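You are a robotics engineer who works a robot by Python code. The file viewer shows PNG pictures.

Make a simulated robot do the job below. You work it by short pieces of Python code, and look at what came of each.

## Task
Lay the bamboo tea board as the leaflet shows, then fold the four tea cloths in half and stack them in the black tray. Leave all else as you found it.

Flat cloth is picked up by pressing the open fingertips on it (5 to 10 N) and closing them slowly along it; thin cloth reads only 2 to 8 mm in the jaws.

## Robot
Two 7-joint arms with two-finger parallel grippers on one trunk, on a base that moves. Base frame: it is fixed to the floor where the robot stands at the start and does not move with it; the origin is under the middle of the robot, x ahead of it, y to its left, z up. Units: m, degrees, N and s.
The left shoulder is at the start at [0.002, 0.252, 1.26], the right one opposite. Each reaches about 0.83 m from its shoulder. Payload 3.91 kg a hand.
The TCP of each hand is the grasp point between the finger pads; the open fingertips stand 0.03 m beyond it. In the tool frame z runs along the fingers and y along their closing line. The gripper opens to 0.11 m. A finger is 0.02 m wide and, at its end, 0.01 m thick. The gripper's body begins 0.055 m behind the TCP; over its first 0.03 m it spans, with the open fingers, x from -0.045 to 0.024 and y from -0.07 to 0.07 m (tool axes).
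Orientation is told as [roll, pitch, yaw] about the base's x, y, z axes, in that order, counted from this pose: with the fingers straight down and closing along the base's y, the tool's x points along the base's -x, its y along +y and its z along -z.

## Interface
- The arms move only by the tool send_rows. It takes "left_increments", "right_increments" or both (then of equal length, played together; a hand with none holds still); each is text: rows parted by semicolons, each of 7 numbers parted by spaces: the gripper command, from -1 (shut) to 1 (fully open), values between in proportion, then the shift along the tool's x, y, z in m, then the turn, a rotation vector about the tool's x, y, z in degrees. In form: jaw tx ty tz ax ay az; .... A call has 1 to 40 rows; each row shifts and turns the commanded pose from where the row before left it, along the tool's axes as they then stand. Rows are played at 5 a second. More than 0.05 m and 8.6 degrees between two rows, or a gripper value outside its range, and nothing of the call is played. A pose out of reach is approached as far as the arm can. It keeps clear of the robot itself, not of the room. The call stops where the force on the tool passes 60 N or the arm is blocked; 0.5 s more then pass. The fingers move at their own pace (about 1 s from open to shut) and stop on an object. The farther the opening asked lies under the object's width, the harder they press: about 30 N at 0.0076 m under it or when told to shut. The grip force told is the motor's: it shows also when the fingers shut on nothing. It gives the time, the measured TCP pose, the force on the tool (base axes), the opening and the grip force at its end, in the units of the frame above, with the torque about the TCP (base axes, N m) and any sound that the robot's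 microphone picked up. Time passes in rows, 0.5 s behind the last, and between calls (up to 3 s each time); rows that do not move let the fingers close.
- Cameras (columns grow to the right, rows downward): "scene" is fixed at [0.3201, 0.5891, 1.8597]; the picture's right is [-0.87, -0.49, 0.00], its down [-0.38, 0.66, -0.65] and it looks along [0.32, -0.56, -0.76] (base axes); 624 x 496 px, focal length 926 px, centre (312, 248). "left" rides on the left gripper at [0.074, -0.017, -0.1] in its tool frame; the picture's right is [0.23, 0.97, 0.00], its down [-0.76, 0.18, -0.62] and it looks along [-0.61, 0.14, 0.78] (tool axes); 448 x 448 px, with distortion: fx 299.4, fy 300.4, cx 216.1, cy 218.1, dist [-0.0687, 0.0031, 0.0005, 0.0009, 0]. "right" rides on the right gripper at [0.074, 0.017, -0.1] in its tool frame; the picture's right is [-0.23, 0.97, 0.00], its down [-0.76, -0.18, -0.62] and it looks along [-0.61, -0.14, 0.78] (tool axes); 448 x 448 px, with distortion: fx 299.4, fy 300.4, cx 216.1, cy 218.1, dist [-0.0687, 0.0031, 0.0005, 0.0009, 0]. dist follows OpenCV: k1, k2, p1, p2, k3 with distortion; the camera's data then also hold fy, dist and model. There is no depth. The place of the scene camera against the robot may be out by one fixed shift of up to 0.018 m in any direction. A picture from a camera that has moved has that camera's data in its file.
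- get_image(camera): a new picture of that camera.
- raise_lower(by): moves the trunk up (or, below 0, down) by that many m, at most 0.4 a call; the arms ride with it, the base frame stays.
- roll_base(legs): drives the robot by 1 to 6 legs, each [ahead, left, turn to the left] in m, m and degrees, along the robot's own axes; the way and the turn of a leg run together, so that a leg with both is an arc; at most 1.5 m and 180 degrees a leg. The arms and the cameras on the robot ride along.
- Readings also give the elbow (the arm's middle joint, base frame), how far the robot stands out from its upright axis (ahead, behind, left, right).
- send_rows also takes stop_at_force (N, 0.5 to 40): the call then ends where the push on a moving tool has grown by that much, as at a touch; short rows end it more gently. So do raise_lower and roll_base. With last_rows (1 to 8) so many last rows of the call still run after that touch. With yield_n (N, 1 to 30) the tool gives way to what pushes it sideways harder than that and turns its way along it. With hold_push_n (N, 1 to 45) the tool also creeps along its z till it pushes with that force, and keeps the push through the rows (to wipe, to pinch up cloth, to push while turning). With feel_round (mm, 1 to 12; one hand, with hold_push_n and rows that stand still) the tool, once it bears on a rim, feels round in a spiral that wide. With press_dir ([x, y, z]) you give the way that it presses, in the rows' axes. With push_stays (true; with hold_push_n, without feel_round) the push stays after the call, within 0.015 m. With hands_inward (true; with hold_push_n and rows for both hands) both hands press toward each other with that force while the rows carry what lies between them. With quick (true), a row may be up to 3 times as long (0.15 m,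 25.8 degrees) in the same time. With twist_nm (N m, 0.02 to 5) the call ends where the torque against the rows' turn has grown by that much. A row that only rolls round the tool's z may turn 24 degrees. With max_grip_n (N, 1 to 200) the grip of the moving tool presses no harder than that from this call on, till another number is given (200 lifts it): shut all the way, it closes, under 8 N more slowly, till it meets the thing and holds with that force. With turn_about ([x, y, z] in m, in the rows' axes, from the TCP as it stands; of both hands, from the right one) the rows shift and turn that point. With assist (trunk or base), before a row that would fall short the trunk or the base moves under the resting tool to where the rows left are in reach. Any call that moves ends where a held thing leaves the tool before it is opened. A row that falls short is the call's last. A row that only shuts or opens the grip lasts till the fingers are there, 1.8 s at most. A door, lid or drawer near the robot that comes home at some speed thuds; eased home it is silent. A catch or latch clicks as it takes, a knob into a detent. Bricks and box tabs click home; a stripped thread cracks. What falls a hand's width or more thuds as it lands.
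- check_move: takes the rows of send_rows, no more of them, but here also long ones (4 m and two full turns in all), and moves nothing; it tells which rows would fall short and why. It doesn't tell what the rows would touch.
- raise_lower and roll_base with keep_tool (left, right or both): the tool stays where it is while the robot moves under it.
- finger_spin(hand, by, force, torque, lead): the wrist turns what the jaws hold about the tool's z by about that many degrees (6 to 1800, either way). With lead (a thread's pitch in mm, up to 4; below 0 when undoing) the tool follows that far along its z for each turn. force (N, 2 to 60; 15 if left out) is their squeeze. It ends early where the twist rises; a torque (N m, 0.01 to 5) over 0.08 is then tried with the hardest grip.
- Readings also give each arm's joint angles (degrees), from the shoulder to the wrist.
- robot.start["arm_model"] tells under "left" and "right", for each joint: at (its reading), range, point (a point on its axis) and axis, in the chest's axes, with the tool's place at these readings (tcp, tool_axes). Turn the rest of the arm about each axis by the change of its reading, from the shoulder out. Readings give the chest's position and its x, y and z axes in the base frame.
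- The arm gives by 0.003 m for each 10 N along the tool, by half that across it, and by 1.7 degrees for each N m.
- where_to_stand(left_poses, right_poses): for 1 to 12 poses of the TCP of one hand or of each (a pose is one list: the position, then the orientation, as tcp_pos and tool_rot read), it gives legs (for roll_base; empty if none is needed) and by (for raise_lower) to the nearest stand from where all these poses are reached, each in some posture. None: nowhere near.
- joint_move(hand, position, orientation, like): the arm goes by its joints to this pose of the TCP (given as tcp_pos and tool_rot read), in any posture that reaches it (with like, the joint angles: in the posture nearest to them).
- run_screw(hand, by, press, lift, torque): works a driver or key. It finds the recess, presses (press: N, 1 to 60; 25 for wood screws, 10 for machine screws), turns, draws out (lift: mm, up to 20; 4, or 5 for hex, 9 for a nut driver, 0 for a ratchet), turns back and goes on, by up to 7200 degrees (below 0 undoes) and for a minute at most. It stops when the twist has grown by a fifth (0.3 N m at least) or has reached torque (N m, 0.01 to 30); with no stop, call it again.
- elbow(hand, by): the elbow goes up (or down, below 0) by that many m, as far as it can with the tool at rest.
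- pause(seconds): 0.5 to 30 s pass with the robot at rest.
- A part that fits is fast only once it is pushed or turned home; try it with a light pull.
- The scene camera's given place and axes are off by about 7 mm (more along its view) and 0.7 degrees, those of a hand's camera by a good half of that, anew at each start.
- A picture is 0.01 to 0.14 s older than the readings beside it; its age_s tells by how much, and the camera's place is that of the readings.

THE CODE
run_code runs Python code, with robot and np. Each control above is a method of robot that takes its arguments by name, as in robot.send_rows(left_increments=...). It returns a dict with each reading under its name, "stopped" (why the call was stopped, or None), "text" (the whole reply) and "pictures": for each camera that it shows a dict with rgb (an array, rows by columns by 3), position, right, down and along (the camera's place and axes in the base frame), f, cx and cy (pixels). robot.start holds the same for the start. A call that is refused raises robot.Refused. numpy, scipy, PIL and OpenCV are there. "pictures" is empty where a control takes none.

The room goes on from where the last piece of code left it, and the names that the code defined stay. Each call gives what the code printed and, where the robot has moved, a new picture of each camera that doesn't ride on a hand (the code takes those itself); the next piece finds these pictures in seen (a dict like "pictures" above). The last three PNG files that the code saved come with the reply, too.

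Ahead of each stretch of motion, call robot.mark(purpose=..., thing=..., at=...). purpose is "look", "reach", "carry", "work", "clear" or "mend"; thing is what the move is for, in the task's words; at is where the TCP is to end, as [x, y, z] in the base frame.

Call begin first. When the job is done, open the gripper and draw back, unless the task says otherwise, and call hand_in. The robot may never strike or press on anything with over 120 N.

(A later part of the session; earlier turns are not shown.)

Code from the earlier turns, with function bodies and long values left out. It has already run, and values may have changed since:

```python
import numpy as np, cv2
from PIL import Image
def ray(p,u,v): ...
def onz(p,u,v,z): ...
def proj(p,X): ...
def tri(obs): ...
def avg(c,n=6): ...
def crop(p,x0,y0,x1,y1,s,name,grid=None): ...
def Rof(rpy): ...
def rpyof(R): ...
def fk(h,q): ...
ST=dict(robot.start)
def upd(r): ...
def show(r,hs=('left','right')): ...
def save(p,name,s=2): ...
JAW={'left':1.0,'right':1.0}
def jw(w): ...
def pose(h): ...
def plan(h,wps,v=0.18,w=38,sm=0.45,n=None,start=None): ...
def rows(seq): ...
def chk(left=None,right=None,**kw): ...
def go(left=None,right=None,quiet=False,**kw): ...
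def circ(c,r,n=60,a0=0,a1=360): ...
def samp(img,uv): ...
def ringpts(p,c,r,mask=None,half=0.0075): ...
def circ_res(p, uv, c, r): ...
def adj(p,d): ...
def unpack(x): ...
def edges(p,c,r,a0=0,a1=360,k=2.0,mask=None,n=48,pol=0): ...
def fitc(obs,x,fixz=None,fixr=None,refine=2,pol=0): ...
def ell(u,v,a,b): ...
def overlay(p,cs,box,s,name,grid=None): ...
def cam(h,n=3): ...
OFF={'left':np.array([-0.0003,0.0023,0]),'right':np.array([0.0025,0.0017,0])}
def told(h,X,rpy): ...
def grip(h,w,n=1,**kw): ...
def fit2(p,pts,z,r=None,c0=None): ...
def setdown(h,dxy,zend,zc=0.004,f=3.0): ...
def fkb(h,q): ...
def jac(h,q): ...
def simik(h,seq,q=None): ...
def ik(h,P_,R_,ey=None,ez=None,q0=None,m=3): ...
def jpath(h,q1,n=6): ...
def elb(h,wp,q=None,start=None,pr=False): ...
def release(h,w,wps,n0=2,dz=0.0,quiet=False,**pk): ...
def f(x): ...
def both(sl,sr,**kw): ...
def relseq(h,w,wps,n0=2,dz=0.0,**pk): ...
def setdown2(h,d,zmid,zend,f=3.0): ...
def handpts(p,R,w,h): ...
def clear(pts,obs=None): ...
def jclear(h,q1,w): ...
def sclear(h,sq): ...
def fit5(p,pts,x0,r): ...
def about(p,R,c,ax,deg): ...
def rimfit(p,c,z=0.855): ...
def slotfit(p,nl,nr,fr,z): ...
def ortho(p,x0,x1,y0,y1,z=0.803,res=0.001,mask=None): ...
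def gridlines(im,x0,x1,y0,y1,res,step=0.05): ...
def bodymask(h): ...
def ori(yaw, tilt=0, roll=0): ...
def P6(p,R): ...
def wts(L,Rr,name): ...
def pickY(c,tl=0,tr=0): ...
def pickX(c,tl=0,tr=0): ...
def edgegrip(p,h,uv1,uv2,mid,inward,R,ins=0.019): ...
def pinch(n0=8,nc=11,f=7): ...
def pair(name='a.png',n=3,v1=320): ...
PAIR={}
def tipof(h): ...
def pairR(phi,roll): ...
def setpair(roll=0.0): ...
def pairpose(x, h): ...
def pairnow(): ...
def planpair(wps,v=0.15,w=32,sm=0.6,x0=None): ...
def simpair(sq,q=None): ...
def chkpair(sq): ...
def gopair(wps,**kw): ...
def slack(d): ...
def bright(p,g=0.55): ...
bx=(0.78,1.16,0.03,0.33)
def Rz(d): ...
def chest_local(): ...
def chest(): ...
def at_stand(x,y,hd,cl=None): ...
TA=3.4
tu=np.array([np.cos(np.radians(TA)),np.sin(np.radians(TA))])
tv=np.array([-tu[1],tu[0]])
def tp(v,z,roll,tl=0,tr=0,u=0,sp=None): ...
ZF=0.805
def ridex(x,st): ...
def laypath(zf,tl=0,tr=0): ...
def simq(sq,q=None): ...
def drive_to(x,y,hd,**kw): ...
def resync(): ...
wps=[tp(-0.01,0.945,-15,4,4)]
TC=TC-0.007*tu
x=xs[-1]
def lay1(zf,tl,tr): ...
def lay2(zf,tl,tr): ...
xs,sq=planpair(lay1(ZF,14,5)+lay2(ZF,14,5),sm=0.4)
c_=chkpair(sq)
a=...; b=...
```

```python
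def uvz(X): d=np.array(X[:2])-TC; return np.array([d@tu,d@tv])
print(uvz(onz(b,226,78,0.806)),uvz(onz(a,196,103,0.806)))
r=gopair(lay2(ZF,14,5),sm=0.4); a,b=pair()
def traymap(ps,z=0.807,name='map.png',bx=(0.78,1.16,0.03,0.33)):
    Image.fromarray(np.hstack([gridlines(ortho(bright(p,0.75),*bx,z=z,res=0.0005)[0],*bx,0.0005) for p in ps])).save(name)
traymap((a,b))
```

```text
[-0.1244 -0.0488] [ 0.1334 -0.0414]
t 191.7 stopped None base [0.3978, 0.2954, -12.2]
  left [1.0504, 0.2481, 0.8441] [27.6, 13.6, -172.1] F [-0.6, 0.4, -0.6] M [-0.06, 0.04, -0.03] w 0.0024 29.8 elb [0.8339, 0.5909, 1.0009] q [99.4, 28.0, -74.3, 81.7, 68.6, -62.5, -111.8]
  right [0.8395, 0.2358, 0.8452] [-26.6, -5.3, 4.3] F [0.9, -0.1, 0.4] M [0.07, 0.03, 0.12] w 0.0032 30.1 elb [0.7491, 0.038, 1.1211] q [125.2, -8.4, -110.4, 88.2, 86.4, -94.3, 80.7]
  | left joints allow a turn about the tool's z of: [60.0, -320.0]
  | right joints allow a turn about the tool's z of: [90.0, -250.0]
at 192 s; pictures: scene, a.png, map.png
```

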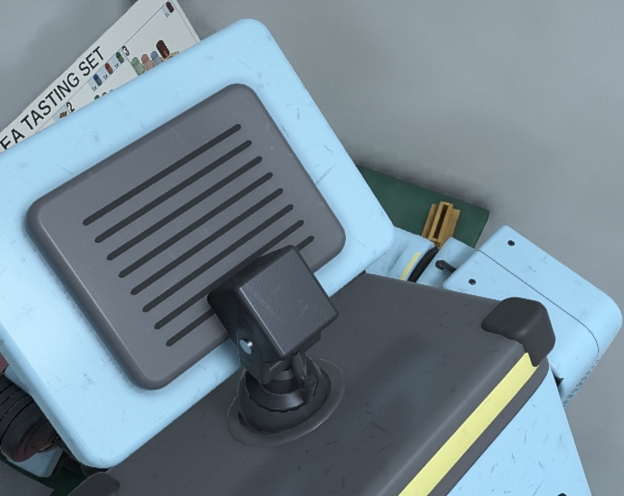

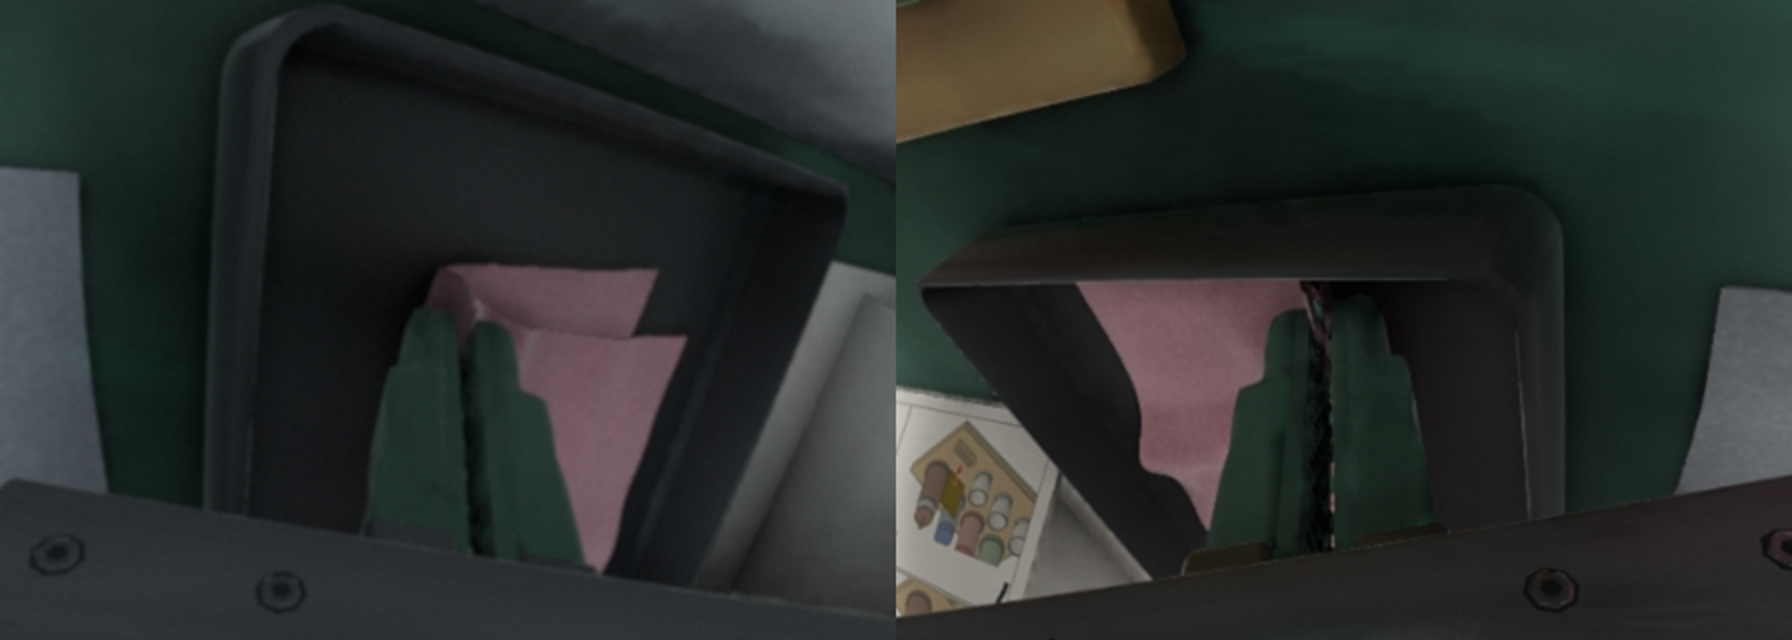

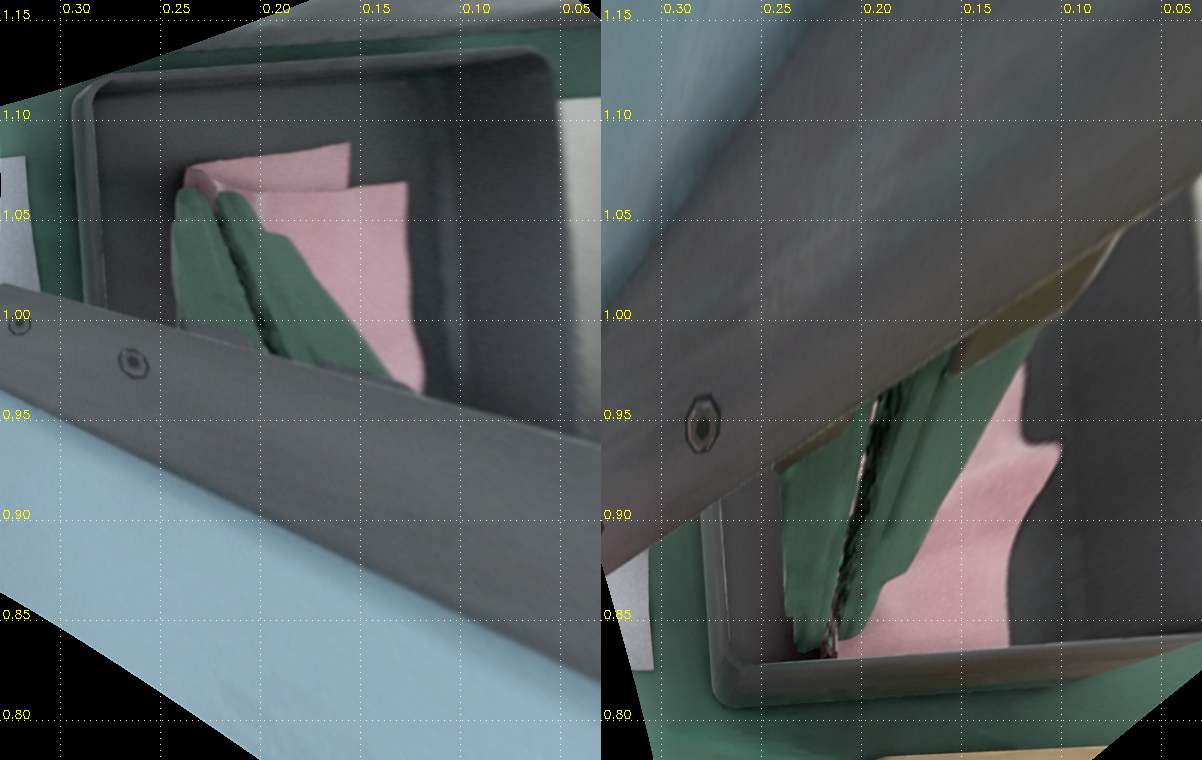

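```python
def letgo(up=0.075,w=0.018,extra=None):
    sq={}
    for h in('left','right'):
        p,R=pose(h); y=R[:,1]*np.sign(R[2,1]); j=jw(w)   # y: toward the upper finger
        p1=p+y*(w/2-0.002); JAW[h]=j
        sq[h]=[(p,R,j),(p+y*(w/4-0.001),R,j),(p1,R,j),(p1,R,j)]+plan(h,[(p1-R[:,2]*0.03,R,None,0.06),(p1-R[:,2]*up,R,None,0.12)]+(extra[h] if extra else []),start=(p1,R))[1:]
    return both(sq['left'],sq['right'])
r=gopair([tp(0.053,ZF+0.013,-27,14,5,sp=0.04)],sm=0.2)
a,b=pair('b.png')
robot.mark(purpose='clear',thing='pink tea cloth',at=[0.84,0.29,0.95])
r=letgo(up=0.11)
a,b=pair(); traymap((a,b))
```

```text
t 192.9 stopped None base [0.3978, 0.2954, -12.2]
  left [1.0495, 0.2573, 0.8428] [27.1, 13.3, -172.2] F [-0.2, 0.4, -0.6] M [-0.07, 0.04, -0.03] w 0.0024 29.9 elb [0.833, 0.5979, 1.001] q [99.2, 29.2, -74.2, 82.6, 69.0, -63.1, -112.2]
  right [0.8392, 0.2458, 0.8451] [-26.6, -5.3, 4.3] F [0.2, -0.3, 0.0] M [0.06, -0.01, 0.12] w 0.0032 29.9 elb [0.7489, 0.047, 1.1191] q [124.8, -9.9, -110.0, 86.6, 86.6, -94.7, 80.6]
  | left joints allow a turn about the tool's z of: [60.0, -320.0]
  | right joints allow a turn about the tool's z of: [90.0, -250.0]
t 196.4 stopped None base [0.3978, 0.2954, -12.2]
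  left [1.0204, 0.2981, 0.9415] [27.1, 13.4, -172.2] F [0.3, 0.4, -0.7] M [-0.1, 0.01, -0.02] w 0.0184 0.1 elb [0.829, 0.6458, 1.0448] q [106.5, 38.2, -70.3, 96.6, 75.6, -72.8, -107.5]
  right [0.8268, 0.2884, 0.9467] [-26.6, -5.3, 4.3] F [-0.2, 0.4, 0.1] M [-0.06, 0.0, 0.1] w 0.0184 0.2 elb [0.747, 0.069, 1.1261] q [124.7, -13.4, -91.7, 83.7, 85.4, -113.1, 79.9]
  | left joints allow a turn about the tool's z of: [60.0, -310.0]
  | right joints allow a turn about the tool's z of: [90.0, -20.0]
at 196 s; pictures: scene, b.png, a.png, map.png
```

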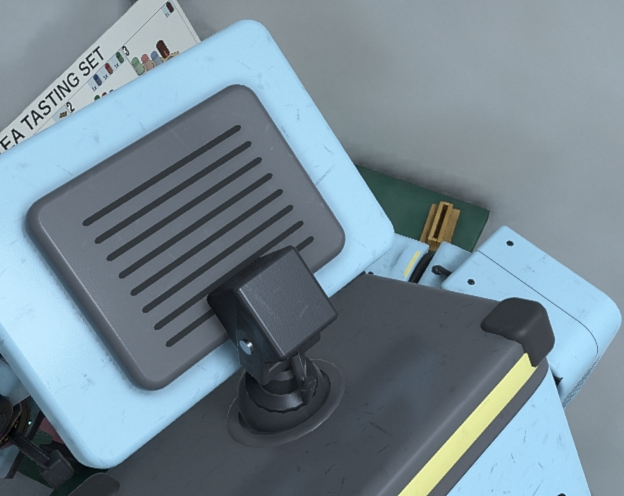

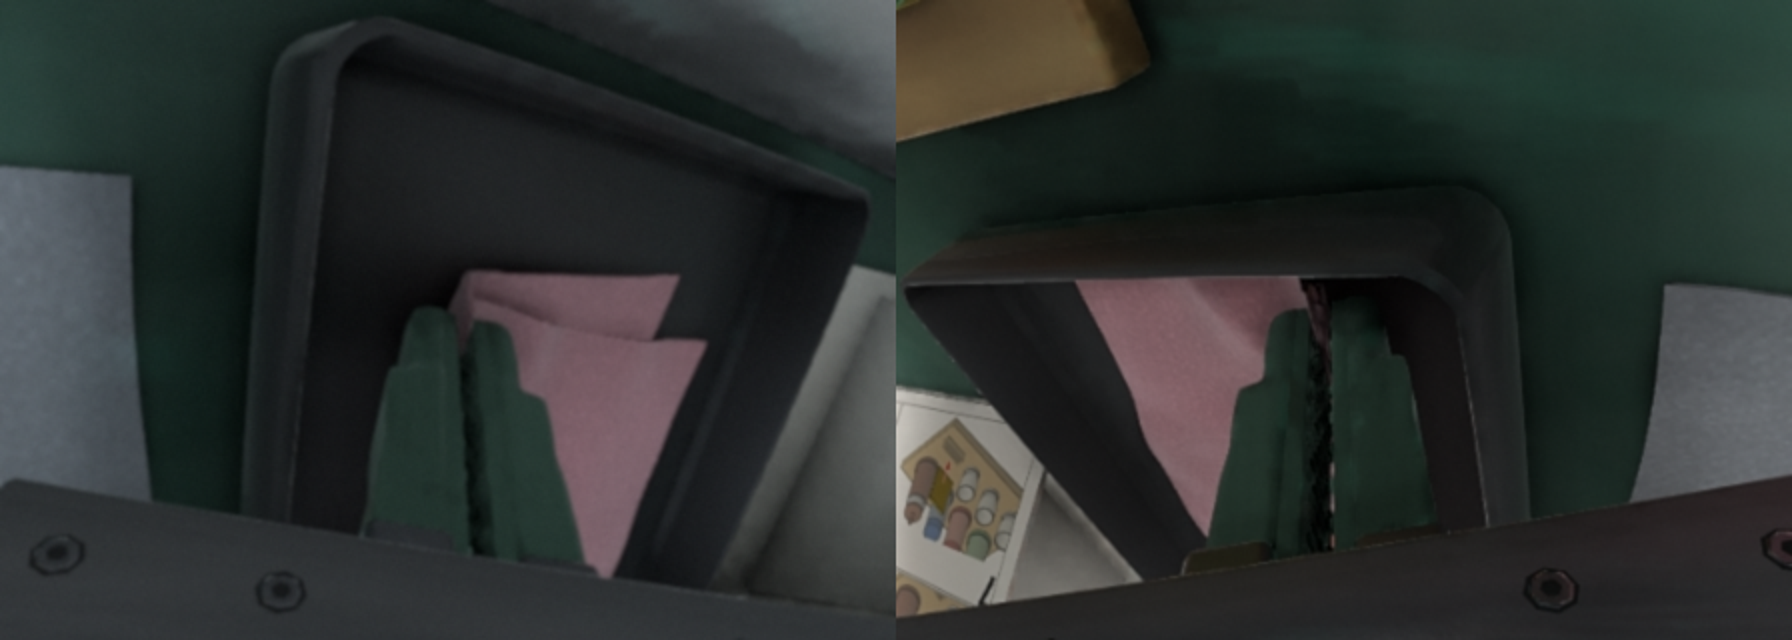

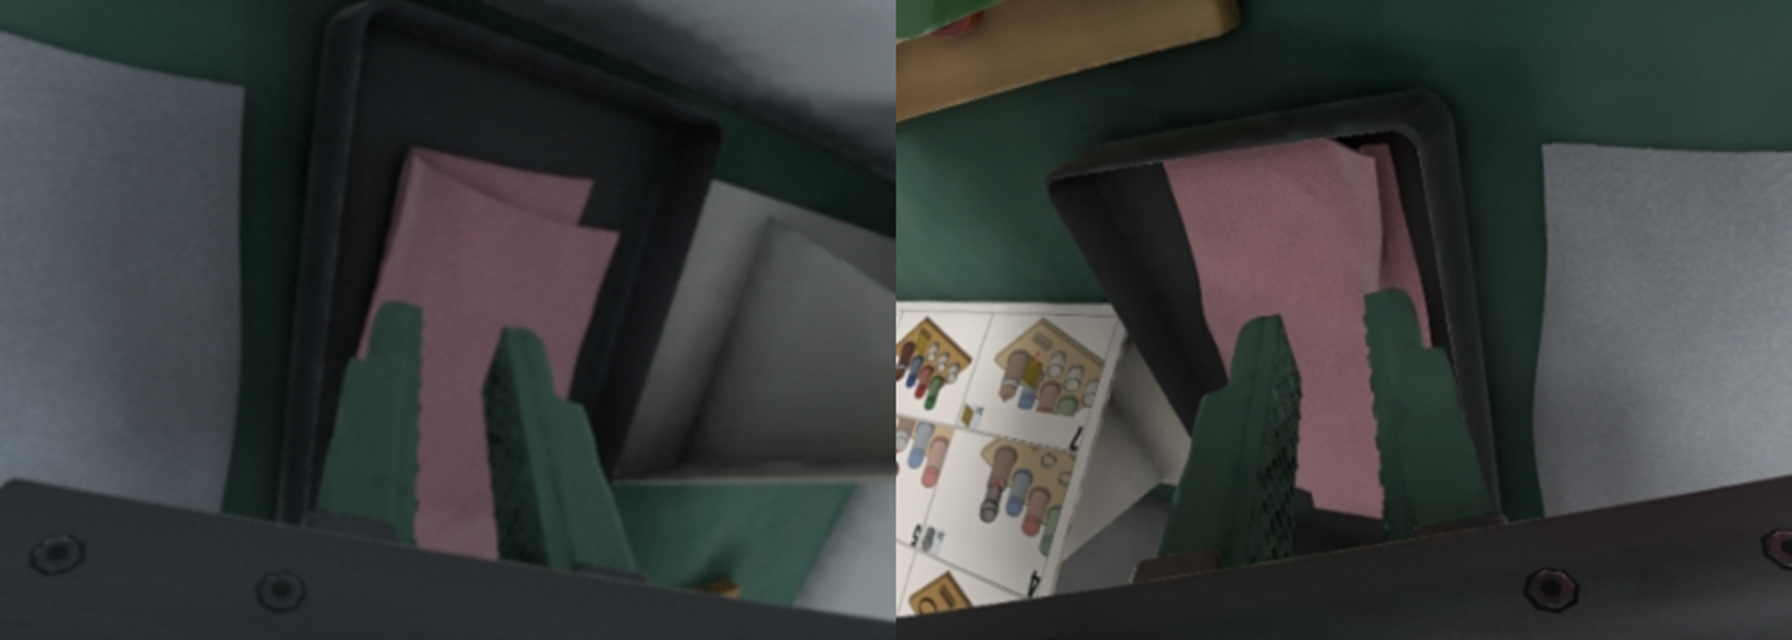

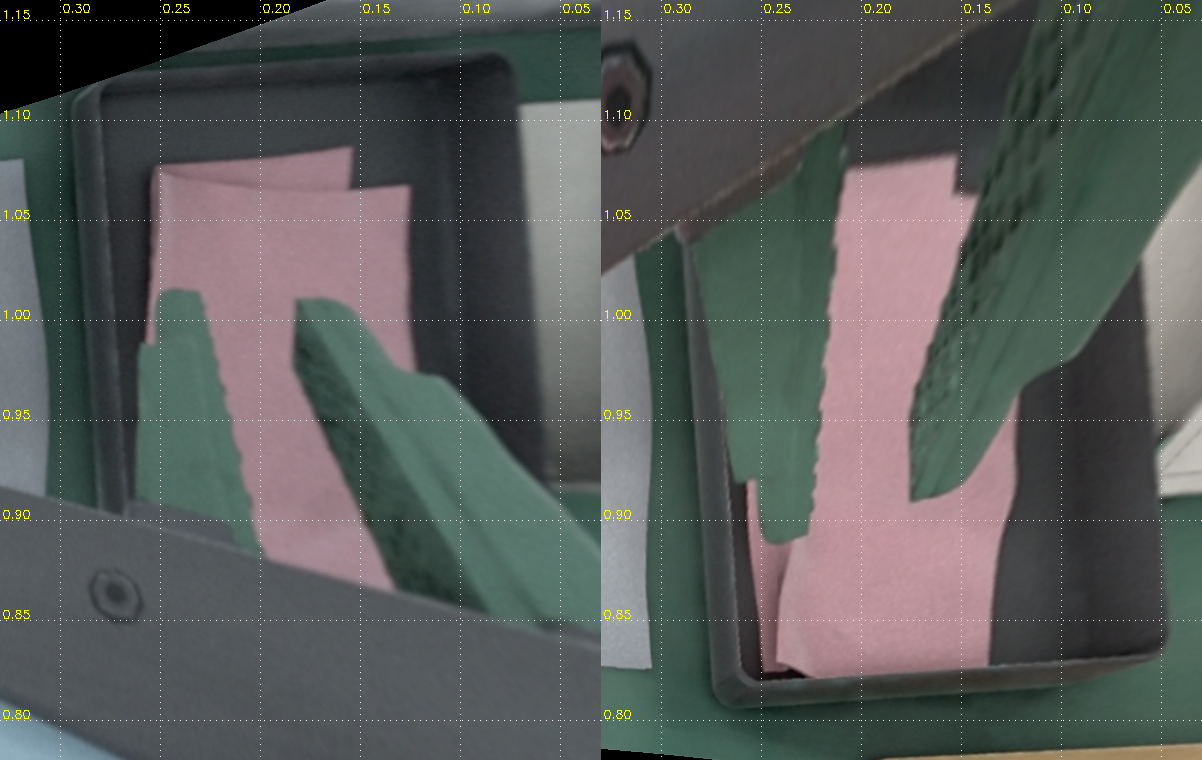

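```python
PINK1=(a,b)
RLf=ori(-90+TA,22); RRf=ori(TA,0,-8)
tipL=np.array([1.036,0.140,0.87]); pLf=tipL-RLf@[0,0,0.03]
Lw=[([1.02,0.24,0.95],ori(-120,18,12),0.035),(pLf,RLf,0.035)]
Rw=[([0.865,0.19,0.985],RRf,0.035)]
elb('left',Lw); elb('right',Rw)
n=max(len(plan('left',Lw)),len(plan('right',Rw)))-1
sq={'left':plan('left',Lw,n=n),'right':plan('right',Rw,n=n)}; c_=chkpair(sq); print(c_)
if 'short' not in c_:
    robot.mark(purpose='mend',thing='pink tea cloth',at=[1.036,0.145,0.835])
    r=both(sq['left'],sq['right']); a,b=pair(); traymap((a,b))
```

```text
left elbow y 0.467 0.646 z min 1.04 err 0.0 qend [108.   7. -70.  56.  80. -79. -29.] elb end [0.8458 0.4667 1.0397]
right elbow y -0.06 0.069 z min 1.123 err 0.0 qend [ 123.    9.  -81.   92.   90. -106.   67.] elb end [ 0.7362 -0.0603  1.1231]
every row is in reach
t 199.7 stopped None base [0.3978, 0.2954, -12.2]
  left [1.0346, 0.1506, 0.8975] [0.3, -22.1, -86.8] F [0.1, 0.4, -0.2] M [-0.07, 0.01, 0.01] w 0.0343 0.0 elb [0.8451, 0.4661, 1.0368] q [106.8, 6.6, -68.6, 56.7, 78.4, -79.4, -28.8]
  right [0.8642, 0.1899, 0.9849] [-8.4, 0.3, 3.1] F [-0.3, -0.1, 0.4] M [0.01, -0.03, 0.04] w 0.0354 0.0 elb [0.73, -0.06, 1.1651] q [131.0, 9.2, -91.2, 91.3, 98.1, -98.2, 66.5]
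  | left joints allow a turn about the tool's z of: [140.0, -200.0]
  | right joints allow a turn about the tool's z of: [120.0, -210.0]
at 200 s; pictures: scene, a.png, map.png
```

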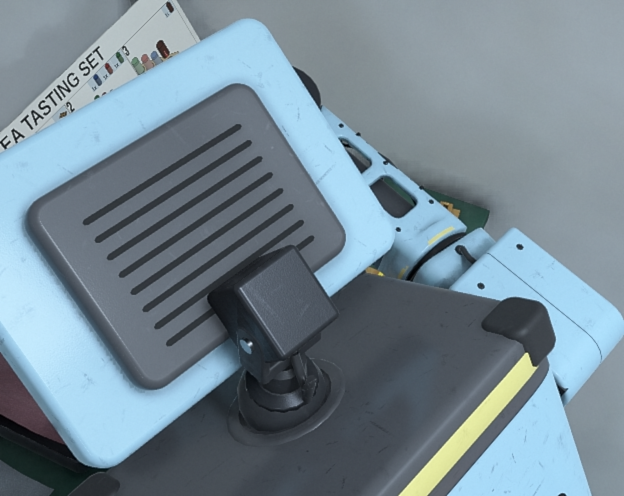

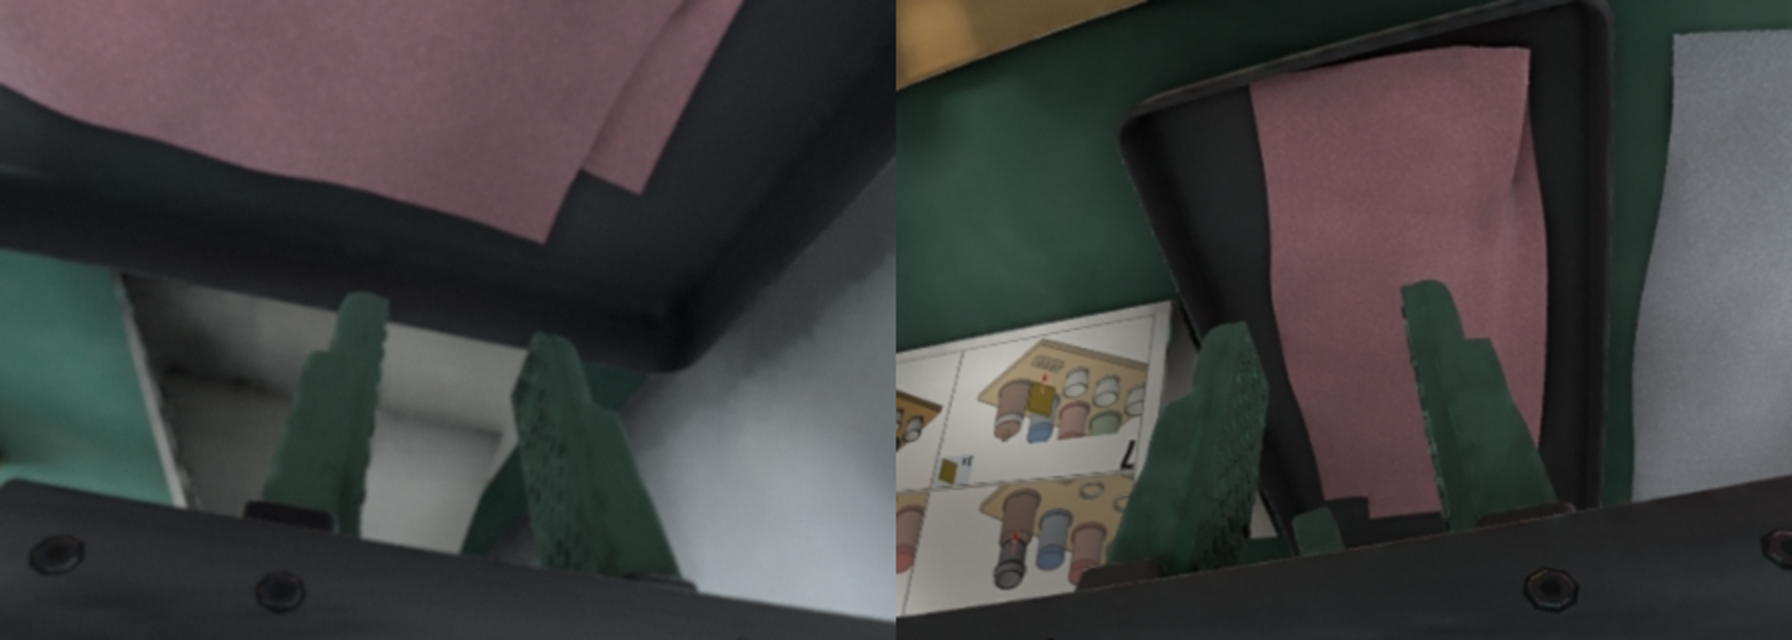

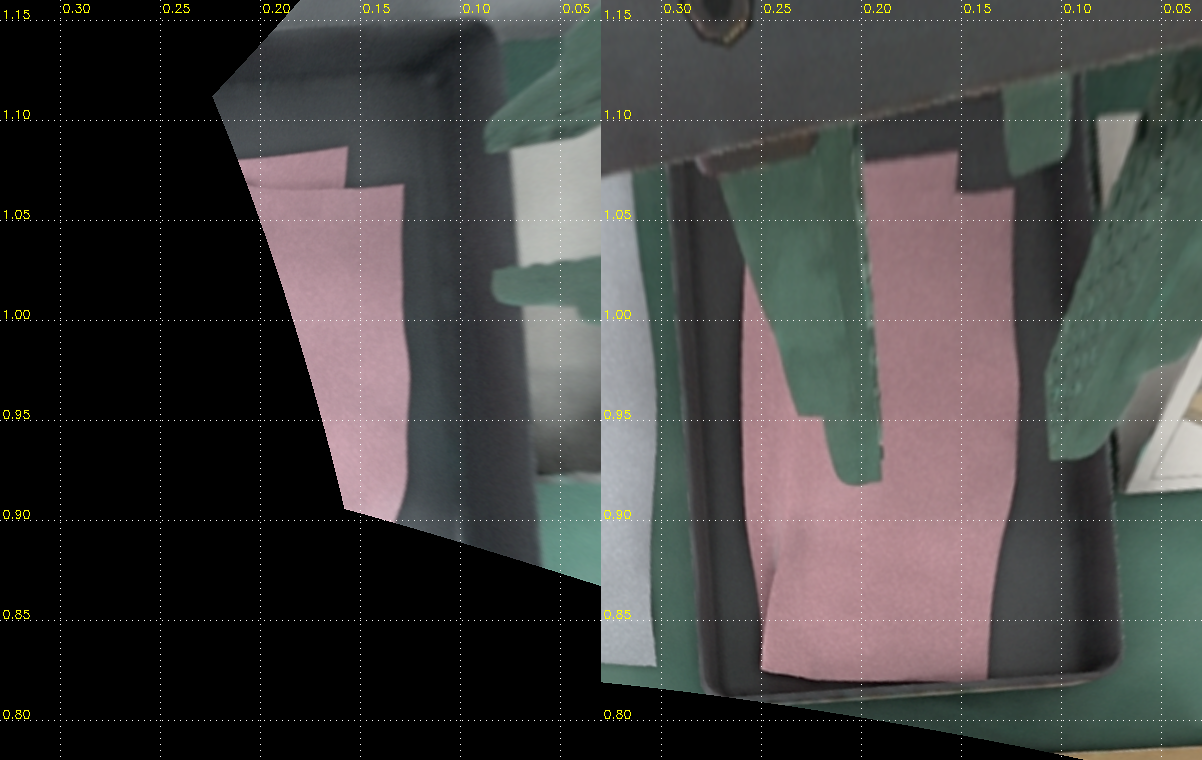

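```python
def pinch1(h,n0=8,nc=8,f=7):
    j0=JAW[h]; js=[j0]*n0+list(np.linspace(j0,-1,nc+1)[1:])+[-1,-1]
    s=';'.join('%.4f 0 0 0 0 0 0'%j for j in js); d=pose(h)[1].T@[0,0,-1]
    r=upd(robot.send_rows(**{h+'_increments':s},hold_push_n=f,press_dir=[float(x) for x in d],max_grip_n=200)); show(r,(h,)); JAW[h]=-1; return r
print(onz(a,272.5,121,0.806),onz(a,321,96.5,0.805))
tipL=np.array([1.032,0.1325,0.815]); pLf=tipL-RLf@[0,0,0.03]
r=go(left=[(pLf+[0,0,0.02],RLf,None,0.1),(pLf,RLf,None,0.06)])
a0=cam('left',3)
r=pinch1('left'); a,b=pair(); save(a0,'b.png'); traymap((a,b))
```

```text
[1.0689 0.1283 0.806 ] [1.0885 0.1556 0.805 ]
t 201.2 stopped None base [0.3978, 0.2954, -12.2]
  left [1.0316, 0.1444, 0.843] [-0.3, -21.9, -86.7] F [0.1, 0.3, -0.2] M [-0.04, 0.03, 0.01] w 0.0343 0.0 elb [0.8379, 0.4581, 1.0141] q [103.4, 5.2, -71.6, 53.5, 78.1, -74.3, -30.8]
  | left joints allow a turn about the tool's z of: [140.0, -210.0]
t 206.6 stopped None base [0.3978, 0.2954, -12.2]
  left [1.0311, 0.1435, 0.834] [-0.1, -22.0, -86.8] F [-1.9, 1.0, 6.9] M [-0.05, 0.03, 0.01] w 0.0022 29.6 elb [0.8372, 0.456, 1.009] q [102.5, 4.8, -71.5, 52.6, 77.6, -73.6, -31.6]
  | left joints allow a turn about the tool's z of: [140.0, -210.0]
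at 207 s; pictures: scene, a.png, b.png, map.png
```

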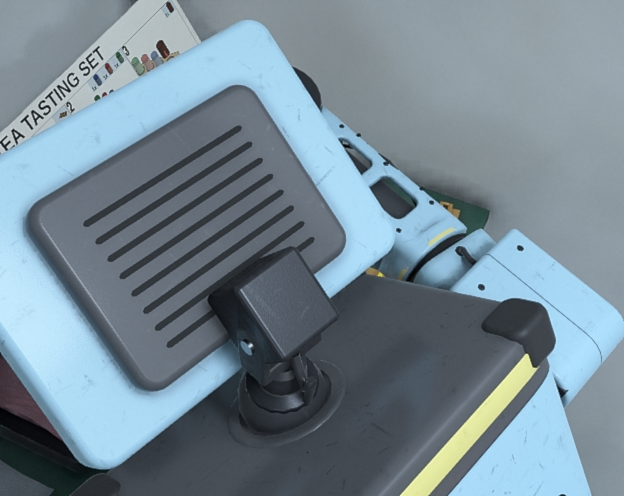

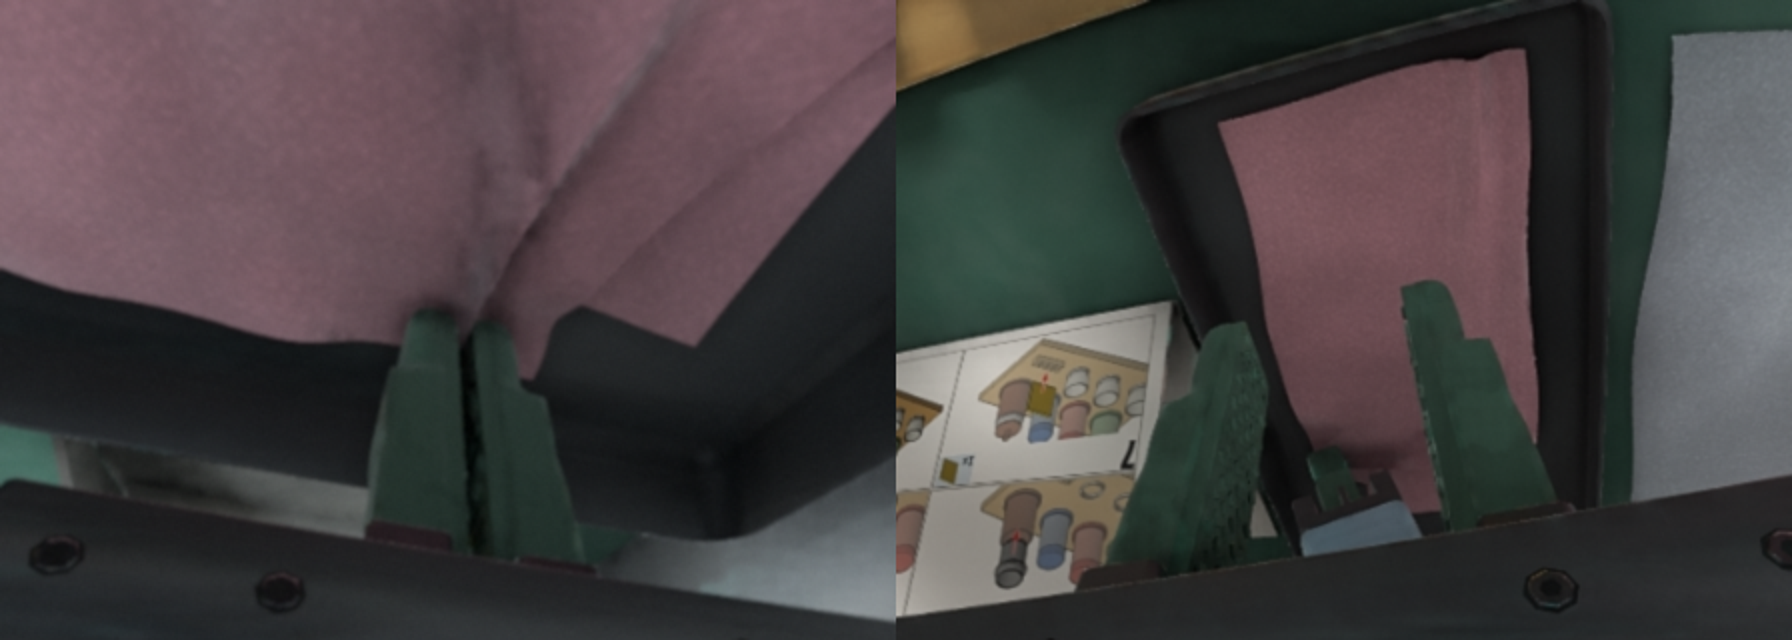

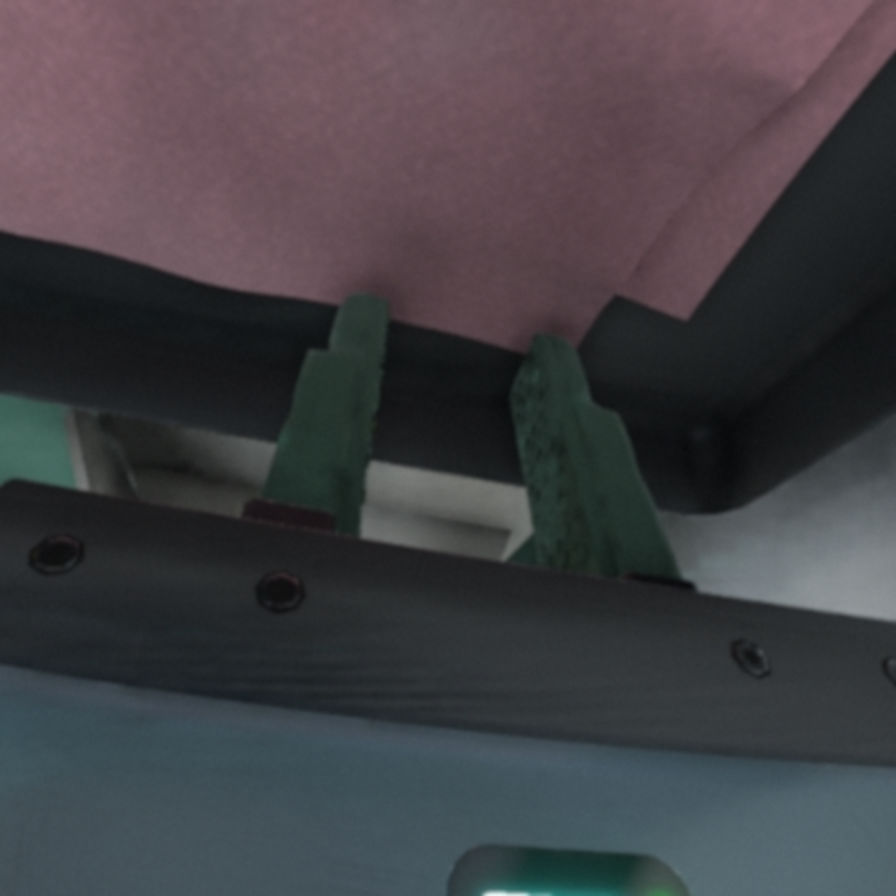

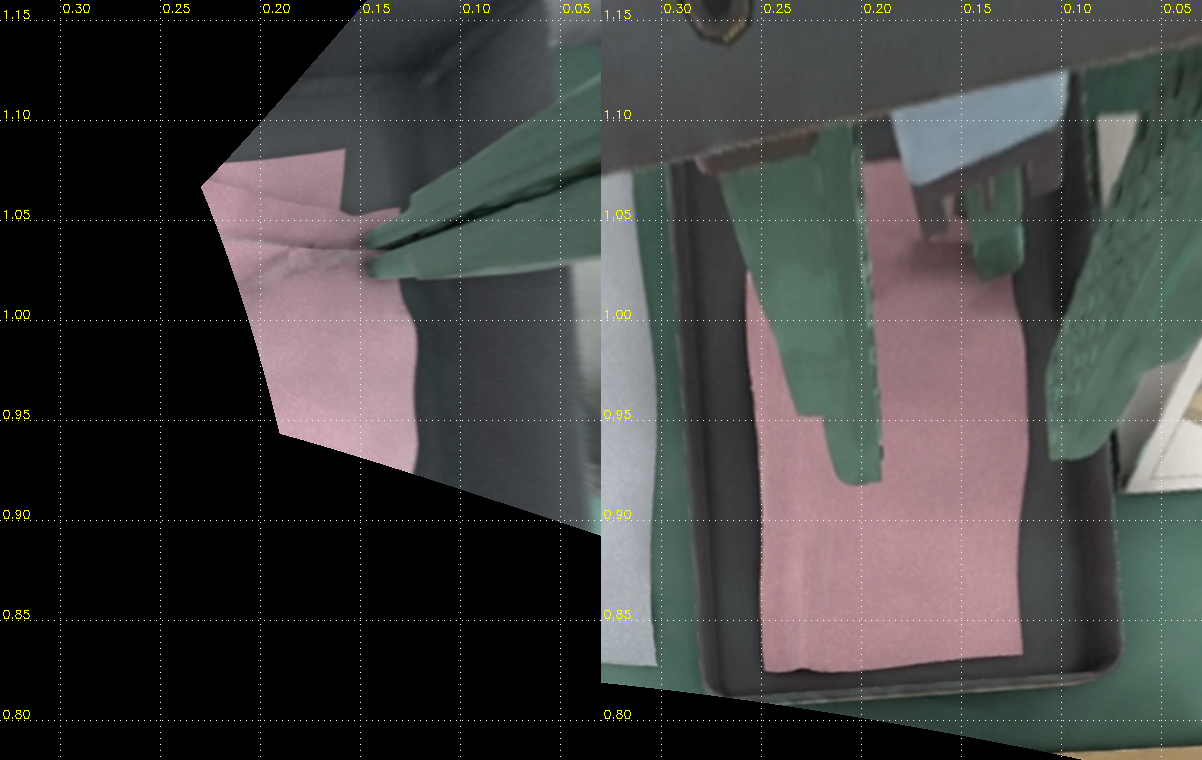

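```python
import inspect
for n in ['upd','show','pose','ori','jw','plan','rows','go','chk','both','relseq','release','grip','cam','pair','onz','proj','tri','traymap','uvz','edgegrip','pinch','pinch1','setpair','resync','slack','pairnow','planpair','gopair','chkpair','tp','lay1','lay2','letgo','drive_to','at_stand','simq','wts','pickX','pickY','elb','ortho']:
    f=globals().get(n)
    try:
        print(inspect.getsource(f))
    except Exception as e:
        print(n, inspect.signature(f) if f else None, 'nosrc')
a,b=pair('now')
```

```text
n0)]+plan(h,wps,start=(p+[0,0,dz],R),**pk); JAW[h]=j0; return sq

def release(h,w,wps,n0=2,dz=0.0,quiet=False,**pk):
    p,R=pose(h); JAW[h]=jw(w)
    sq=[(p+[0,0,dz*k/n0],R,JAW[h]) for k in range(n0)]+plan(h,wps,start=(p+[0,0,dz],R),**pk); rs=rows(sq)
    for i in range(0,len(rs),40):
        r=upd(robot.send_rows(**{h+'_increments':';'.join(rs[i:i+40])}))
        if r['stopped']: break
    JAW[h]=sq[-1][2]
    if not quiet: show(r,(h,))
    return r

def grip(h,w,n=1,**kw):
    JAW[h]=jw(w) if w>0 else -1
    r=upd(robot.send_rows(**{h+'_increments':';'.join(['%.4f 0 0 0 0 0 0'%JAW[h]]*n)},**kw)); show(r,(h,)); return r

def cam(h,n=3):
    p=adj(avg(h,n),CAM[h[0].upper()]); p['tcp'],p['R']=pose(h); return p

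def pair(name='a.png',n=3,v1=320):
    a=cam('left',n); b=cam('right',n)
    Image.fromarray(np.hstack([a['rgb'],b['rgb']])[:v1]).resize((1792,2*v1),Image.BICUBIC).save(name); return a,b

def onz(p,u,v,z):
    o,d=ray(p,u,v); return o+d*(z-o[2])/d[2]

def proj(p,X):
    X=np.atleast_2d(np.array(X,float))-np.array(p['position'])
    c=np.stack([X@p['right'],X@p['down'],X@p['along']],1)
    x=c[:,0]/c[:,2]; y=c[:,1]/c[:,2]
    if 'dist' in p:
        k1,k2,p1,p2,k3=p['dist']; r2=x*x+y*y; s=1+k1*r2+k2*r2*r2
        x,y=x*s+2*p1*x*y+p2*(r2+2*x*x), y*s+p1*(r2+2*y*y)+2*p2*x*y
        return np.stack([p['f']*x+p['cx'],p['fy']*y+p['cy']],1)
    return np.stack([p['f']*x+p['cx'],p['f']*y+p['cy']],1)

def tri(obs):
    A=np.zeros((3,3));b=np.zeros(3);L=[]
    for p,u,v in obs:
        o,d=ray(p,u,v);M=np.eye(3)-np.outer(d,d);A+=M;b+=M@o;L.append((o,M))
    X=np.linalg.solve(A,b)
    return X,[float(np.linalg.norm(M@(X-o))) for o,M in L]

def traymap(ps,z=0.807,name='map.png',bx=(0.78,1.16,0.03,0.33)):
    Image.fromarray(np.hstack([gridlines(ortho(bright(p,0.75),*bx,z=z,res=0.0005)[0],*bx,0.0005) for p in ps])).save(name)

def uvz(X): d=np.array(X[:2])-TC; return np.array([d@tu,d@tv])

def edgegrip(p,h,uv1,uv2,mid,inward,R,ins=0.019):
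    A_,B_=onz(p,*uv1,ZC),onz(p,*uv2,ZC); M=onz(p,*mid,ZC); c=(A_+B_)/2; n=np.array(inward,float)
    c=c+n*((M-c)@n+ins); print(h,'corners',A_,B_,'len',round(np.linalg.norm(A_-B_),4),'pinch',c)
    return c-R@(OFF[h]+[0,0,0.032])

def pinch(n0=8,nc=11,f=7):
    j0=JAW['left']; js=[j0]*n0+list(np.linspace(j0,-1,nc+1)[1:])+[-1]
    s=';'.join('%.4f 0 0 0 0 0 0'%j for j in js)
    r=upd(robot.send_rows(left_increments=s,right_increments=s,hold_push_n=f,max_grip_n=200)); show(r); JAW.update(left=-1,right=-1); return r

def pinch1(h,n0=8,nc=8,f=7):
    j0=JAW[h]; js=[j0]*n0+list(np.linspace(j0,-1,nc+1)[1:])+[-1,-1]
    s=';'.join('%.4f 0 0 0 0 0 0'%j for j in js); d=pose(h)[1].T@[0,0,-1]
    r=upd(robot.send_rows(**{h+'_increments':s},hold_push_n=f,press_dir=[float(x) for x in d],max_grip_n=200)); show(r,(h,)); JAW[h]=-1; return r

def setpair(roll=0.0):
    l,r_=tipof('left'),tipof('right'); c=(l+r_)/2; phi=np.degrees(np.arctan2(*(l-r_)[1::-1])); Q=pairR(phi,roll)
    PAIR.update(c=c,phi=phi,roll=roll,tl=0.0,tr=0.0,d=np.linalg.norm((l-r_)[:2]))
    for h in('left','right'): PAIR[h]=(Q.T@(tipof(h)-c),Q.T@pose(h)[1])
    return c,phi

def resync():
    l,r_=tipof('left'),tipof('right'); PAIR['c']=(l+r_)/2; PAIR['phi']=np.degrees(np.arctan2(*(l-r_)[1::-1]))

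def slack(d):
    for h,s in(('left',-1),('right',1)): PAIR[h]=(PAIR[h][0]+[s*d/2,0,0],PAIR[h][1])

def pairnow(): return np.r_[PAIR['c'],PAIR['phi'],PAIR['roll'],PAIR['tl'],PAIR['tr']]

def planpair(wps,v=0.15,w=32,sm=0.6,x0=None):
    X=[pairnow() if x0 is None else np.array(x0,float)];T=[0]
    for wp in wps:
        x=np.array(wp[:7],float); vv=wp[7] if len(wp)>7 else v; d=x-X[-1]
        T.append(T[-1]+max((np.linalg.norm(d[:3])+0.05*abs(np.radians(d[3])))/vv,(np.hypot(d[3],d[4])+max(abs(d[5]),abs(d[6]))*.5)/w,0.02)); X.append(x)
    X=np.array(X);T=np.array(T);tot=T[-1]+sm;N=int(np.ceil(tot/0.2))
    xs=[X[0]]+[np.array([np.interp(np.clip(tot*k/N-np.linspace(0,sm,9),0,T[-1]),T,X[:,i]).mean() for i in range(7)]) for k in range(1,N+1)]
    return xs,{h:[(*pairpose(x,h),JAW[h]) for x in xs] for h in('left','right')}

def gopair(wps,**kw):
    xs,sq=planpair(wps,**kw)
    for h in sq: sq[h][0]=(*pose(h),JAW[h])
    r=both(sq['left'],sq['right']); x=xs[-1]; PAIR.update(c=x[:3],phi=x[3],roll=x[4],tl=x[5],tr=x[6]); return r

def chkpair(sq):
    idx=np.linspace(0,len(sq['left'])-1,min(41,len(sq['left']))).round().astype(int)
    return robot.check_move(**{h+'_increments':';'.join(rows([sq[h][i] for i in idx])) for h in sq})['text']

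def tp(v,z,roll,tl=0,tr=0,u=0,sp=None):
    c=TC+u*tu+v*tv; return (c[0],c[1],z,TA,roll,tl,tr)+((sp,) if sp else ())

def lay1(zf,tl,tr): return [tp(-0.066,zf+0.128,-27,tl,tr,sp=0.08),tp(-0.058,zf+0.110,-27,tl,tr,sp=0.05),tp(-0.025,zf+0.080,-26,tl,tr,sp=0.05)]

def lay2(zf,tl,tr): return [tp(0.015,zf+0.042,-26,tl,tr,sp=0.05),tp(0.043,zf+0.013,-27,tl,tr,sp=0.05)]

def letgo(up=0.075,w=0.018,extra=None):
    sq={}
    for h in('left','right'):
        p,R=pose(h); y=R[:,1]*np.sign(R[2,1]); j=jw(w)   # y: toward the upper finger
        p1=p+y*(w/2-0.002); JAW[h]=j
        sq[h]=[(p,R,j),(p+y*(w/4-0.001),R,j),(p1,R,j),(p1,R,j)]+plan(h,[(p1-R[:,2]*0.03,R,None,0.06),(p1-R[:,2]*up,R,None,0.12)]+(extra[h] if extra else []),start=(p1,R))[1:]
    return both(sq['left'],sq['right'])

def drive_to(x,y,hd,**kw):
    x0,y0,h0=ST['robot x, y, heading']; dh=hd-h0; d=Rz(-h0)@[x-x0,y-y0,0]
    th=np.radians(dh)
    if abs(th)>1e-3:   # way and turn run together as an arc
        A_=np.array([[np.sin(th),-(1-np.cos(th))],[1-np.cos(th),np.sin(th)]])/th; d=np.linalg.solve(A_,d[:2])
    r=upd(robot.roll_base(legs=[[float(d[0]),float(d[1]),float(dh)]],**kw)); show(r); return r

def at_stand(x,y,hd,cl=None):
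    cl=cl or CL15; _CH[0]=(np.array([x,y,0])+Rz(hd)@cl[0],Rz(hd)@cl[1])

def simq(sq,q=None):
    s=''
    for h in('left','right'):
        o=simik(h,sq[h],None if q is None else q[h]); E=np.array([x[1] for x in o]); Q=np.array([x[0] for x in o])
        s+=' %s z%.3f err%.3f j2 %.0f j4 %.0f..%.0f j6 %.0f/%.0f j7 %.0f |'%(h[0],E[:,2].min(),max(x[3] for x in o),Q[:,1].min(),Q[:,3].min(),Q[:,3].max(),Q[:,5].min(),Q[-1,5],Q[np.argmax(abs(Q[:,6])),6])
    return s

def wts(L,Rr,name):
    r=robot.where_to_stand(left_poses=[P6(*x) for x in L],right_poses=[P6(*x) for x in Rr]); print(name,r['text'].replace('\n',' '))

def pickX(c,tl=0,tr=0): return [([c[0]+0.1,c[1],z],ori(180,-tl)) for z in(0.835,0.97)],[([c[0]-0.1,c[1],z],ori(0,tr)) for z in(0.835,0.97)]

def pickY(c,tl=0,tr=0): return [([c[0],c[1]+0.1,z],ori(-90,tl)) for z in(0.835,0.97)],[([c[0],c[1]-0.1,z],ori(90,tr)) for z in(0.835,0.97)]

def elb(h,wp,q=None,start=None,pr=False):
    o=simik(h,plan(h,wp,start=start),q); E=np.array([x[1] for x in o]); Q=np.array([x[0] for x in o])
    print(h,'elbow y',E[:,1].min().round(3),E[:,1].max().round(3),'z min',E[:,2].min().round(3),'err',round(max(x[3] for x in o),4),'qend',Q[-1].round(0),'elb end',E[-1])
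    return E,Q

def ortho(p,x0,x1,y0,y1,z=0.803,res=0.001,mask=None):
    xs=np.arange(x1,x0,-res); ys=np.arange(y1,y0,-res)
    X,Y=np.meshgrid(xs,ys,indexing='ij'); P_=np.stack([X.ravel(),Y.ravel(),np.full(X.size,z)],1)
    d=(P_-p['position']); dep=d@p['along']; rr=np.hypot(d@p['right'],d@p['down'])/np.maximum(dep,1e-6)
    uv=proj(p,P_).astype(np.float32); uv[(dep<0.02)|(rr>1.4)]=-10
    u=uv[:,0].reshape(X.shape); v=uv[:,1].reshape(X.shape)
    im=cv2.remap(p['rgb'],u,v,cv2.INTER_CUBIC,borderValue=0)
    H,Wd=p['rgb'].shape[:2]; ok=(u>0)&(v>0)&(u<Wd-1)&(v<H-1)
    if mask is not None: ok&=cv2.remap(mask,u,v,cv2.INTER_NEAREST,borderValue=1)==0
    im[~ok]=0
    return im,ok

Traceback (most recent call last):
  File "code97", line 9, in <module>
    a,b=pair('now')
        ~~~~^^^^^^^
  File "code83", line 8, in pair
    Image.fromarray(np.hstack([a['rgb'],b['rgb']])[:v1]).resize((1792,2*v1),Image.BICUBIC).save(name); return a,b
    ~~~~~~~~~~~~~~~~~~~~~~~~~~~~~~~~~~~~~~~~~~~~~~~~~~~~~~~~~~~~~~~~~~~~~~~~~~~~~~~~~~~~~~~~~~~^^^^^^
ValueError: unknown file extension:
at 207 s; pictures: none, as the robot has not moved
```

```python
a,b=pair('now.png',v1=448)
traymap((a,b))
print(pose('left'),pose('right'),JAW,OFF)
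```

```text
(array([1.0311, 0.1435, 0.834 ]), array([[-0.0518,  0.9985,  0.0192],
       [ 0.9257,  0.0552, -0.3741],
       [-0.3746, -0.0016, -0.9272]])) (array([0.8637, 0.1901, 0.9852]), array([[-0.9985, -0.054 ,  0.0045],
       [-0.0541,  0.9875, -0.1478],
       [ 0.0035, -0.1478, -0.989 ]])) {'left': -1, 'right': -0.36363636363636354} {'left': array([-0.0003,  0.0023,  0.    ]), 'right': array([0.0025, 0.0017, 0.    ])}
at 207 s; pictures: now.png, map.png
```

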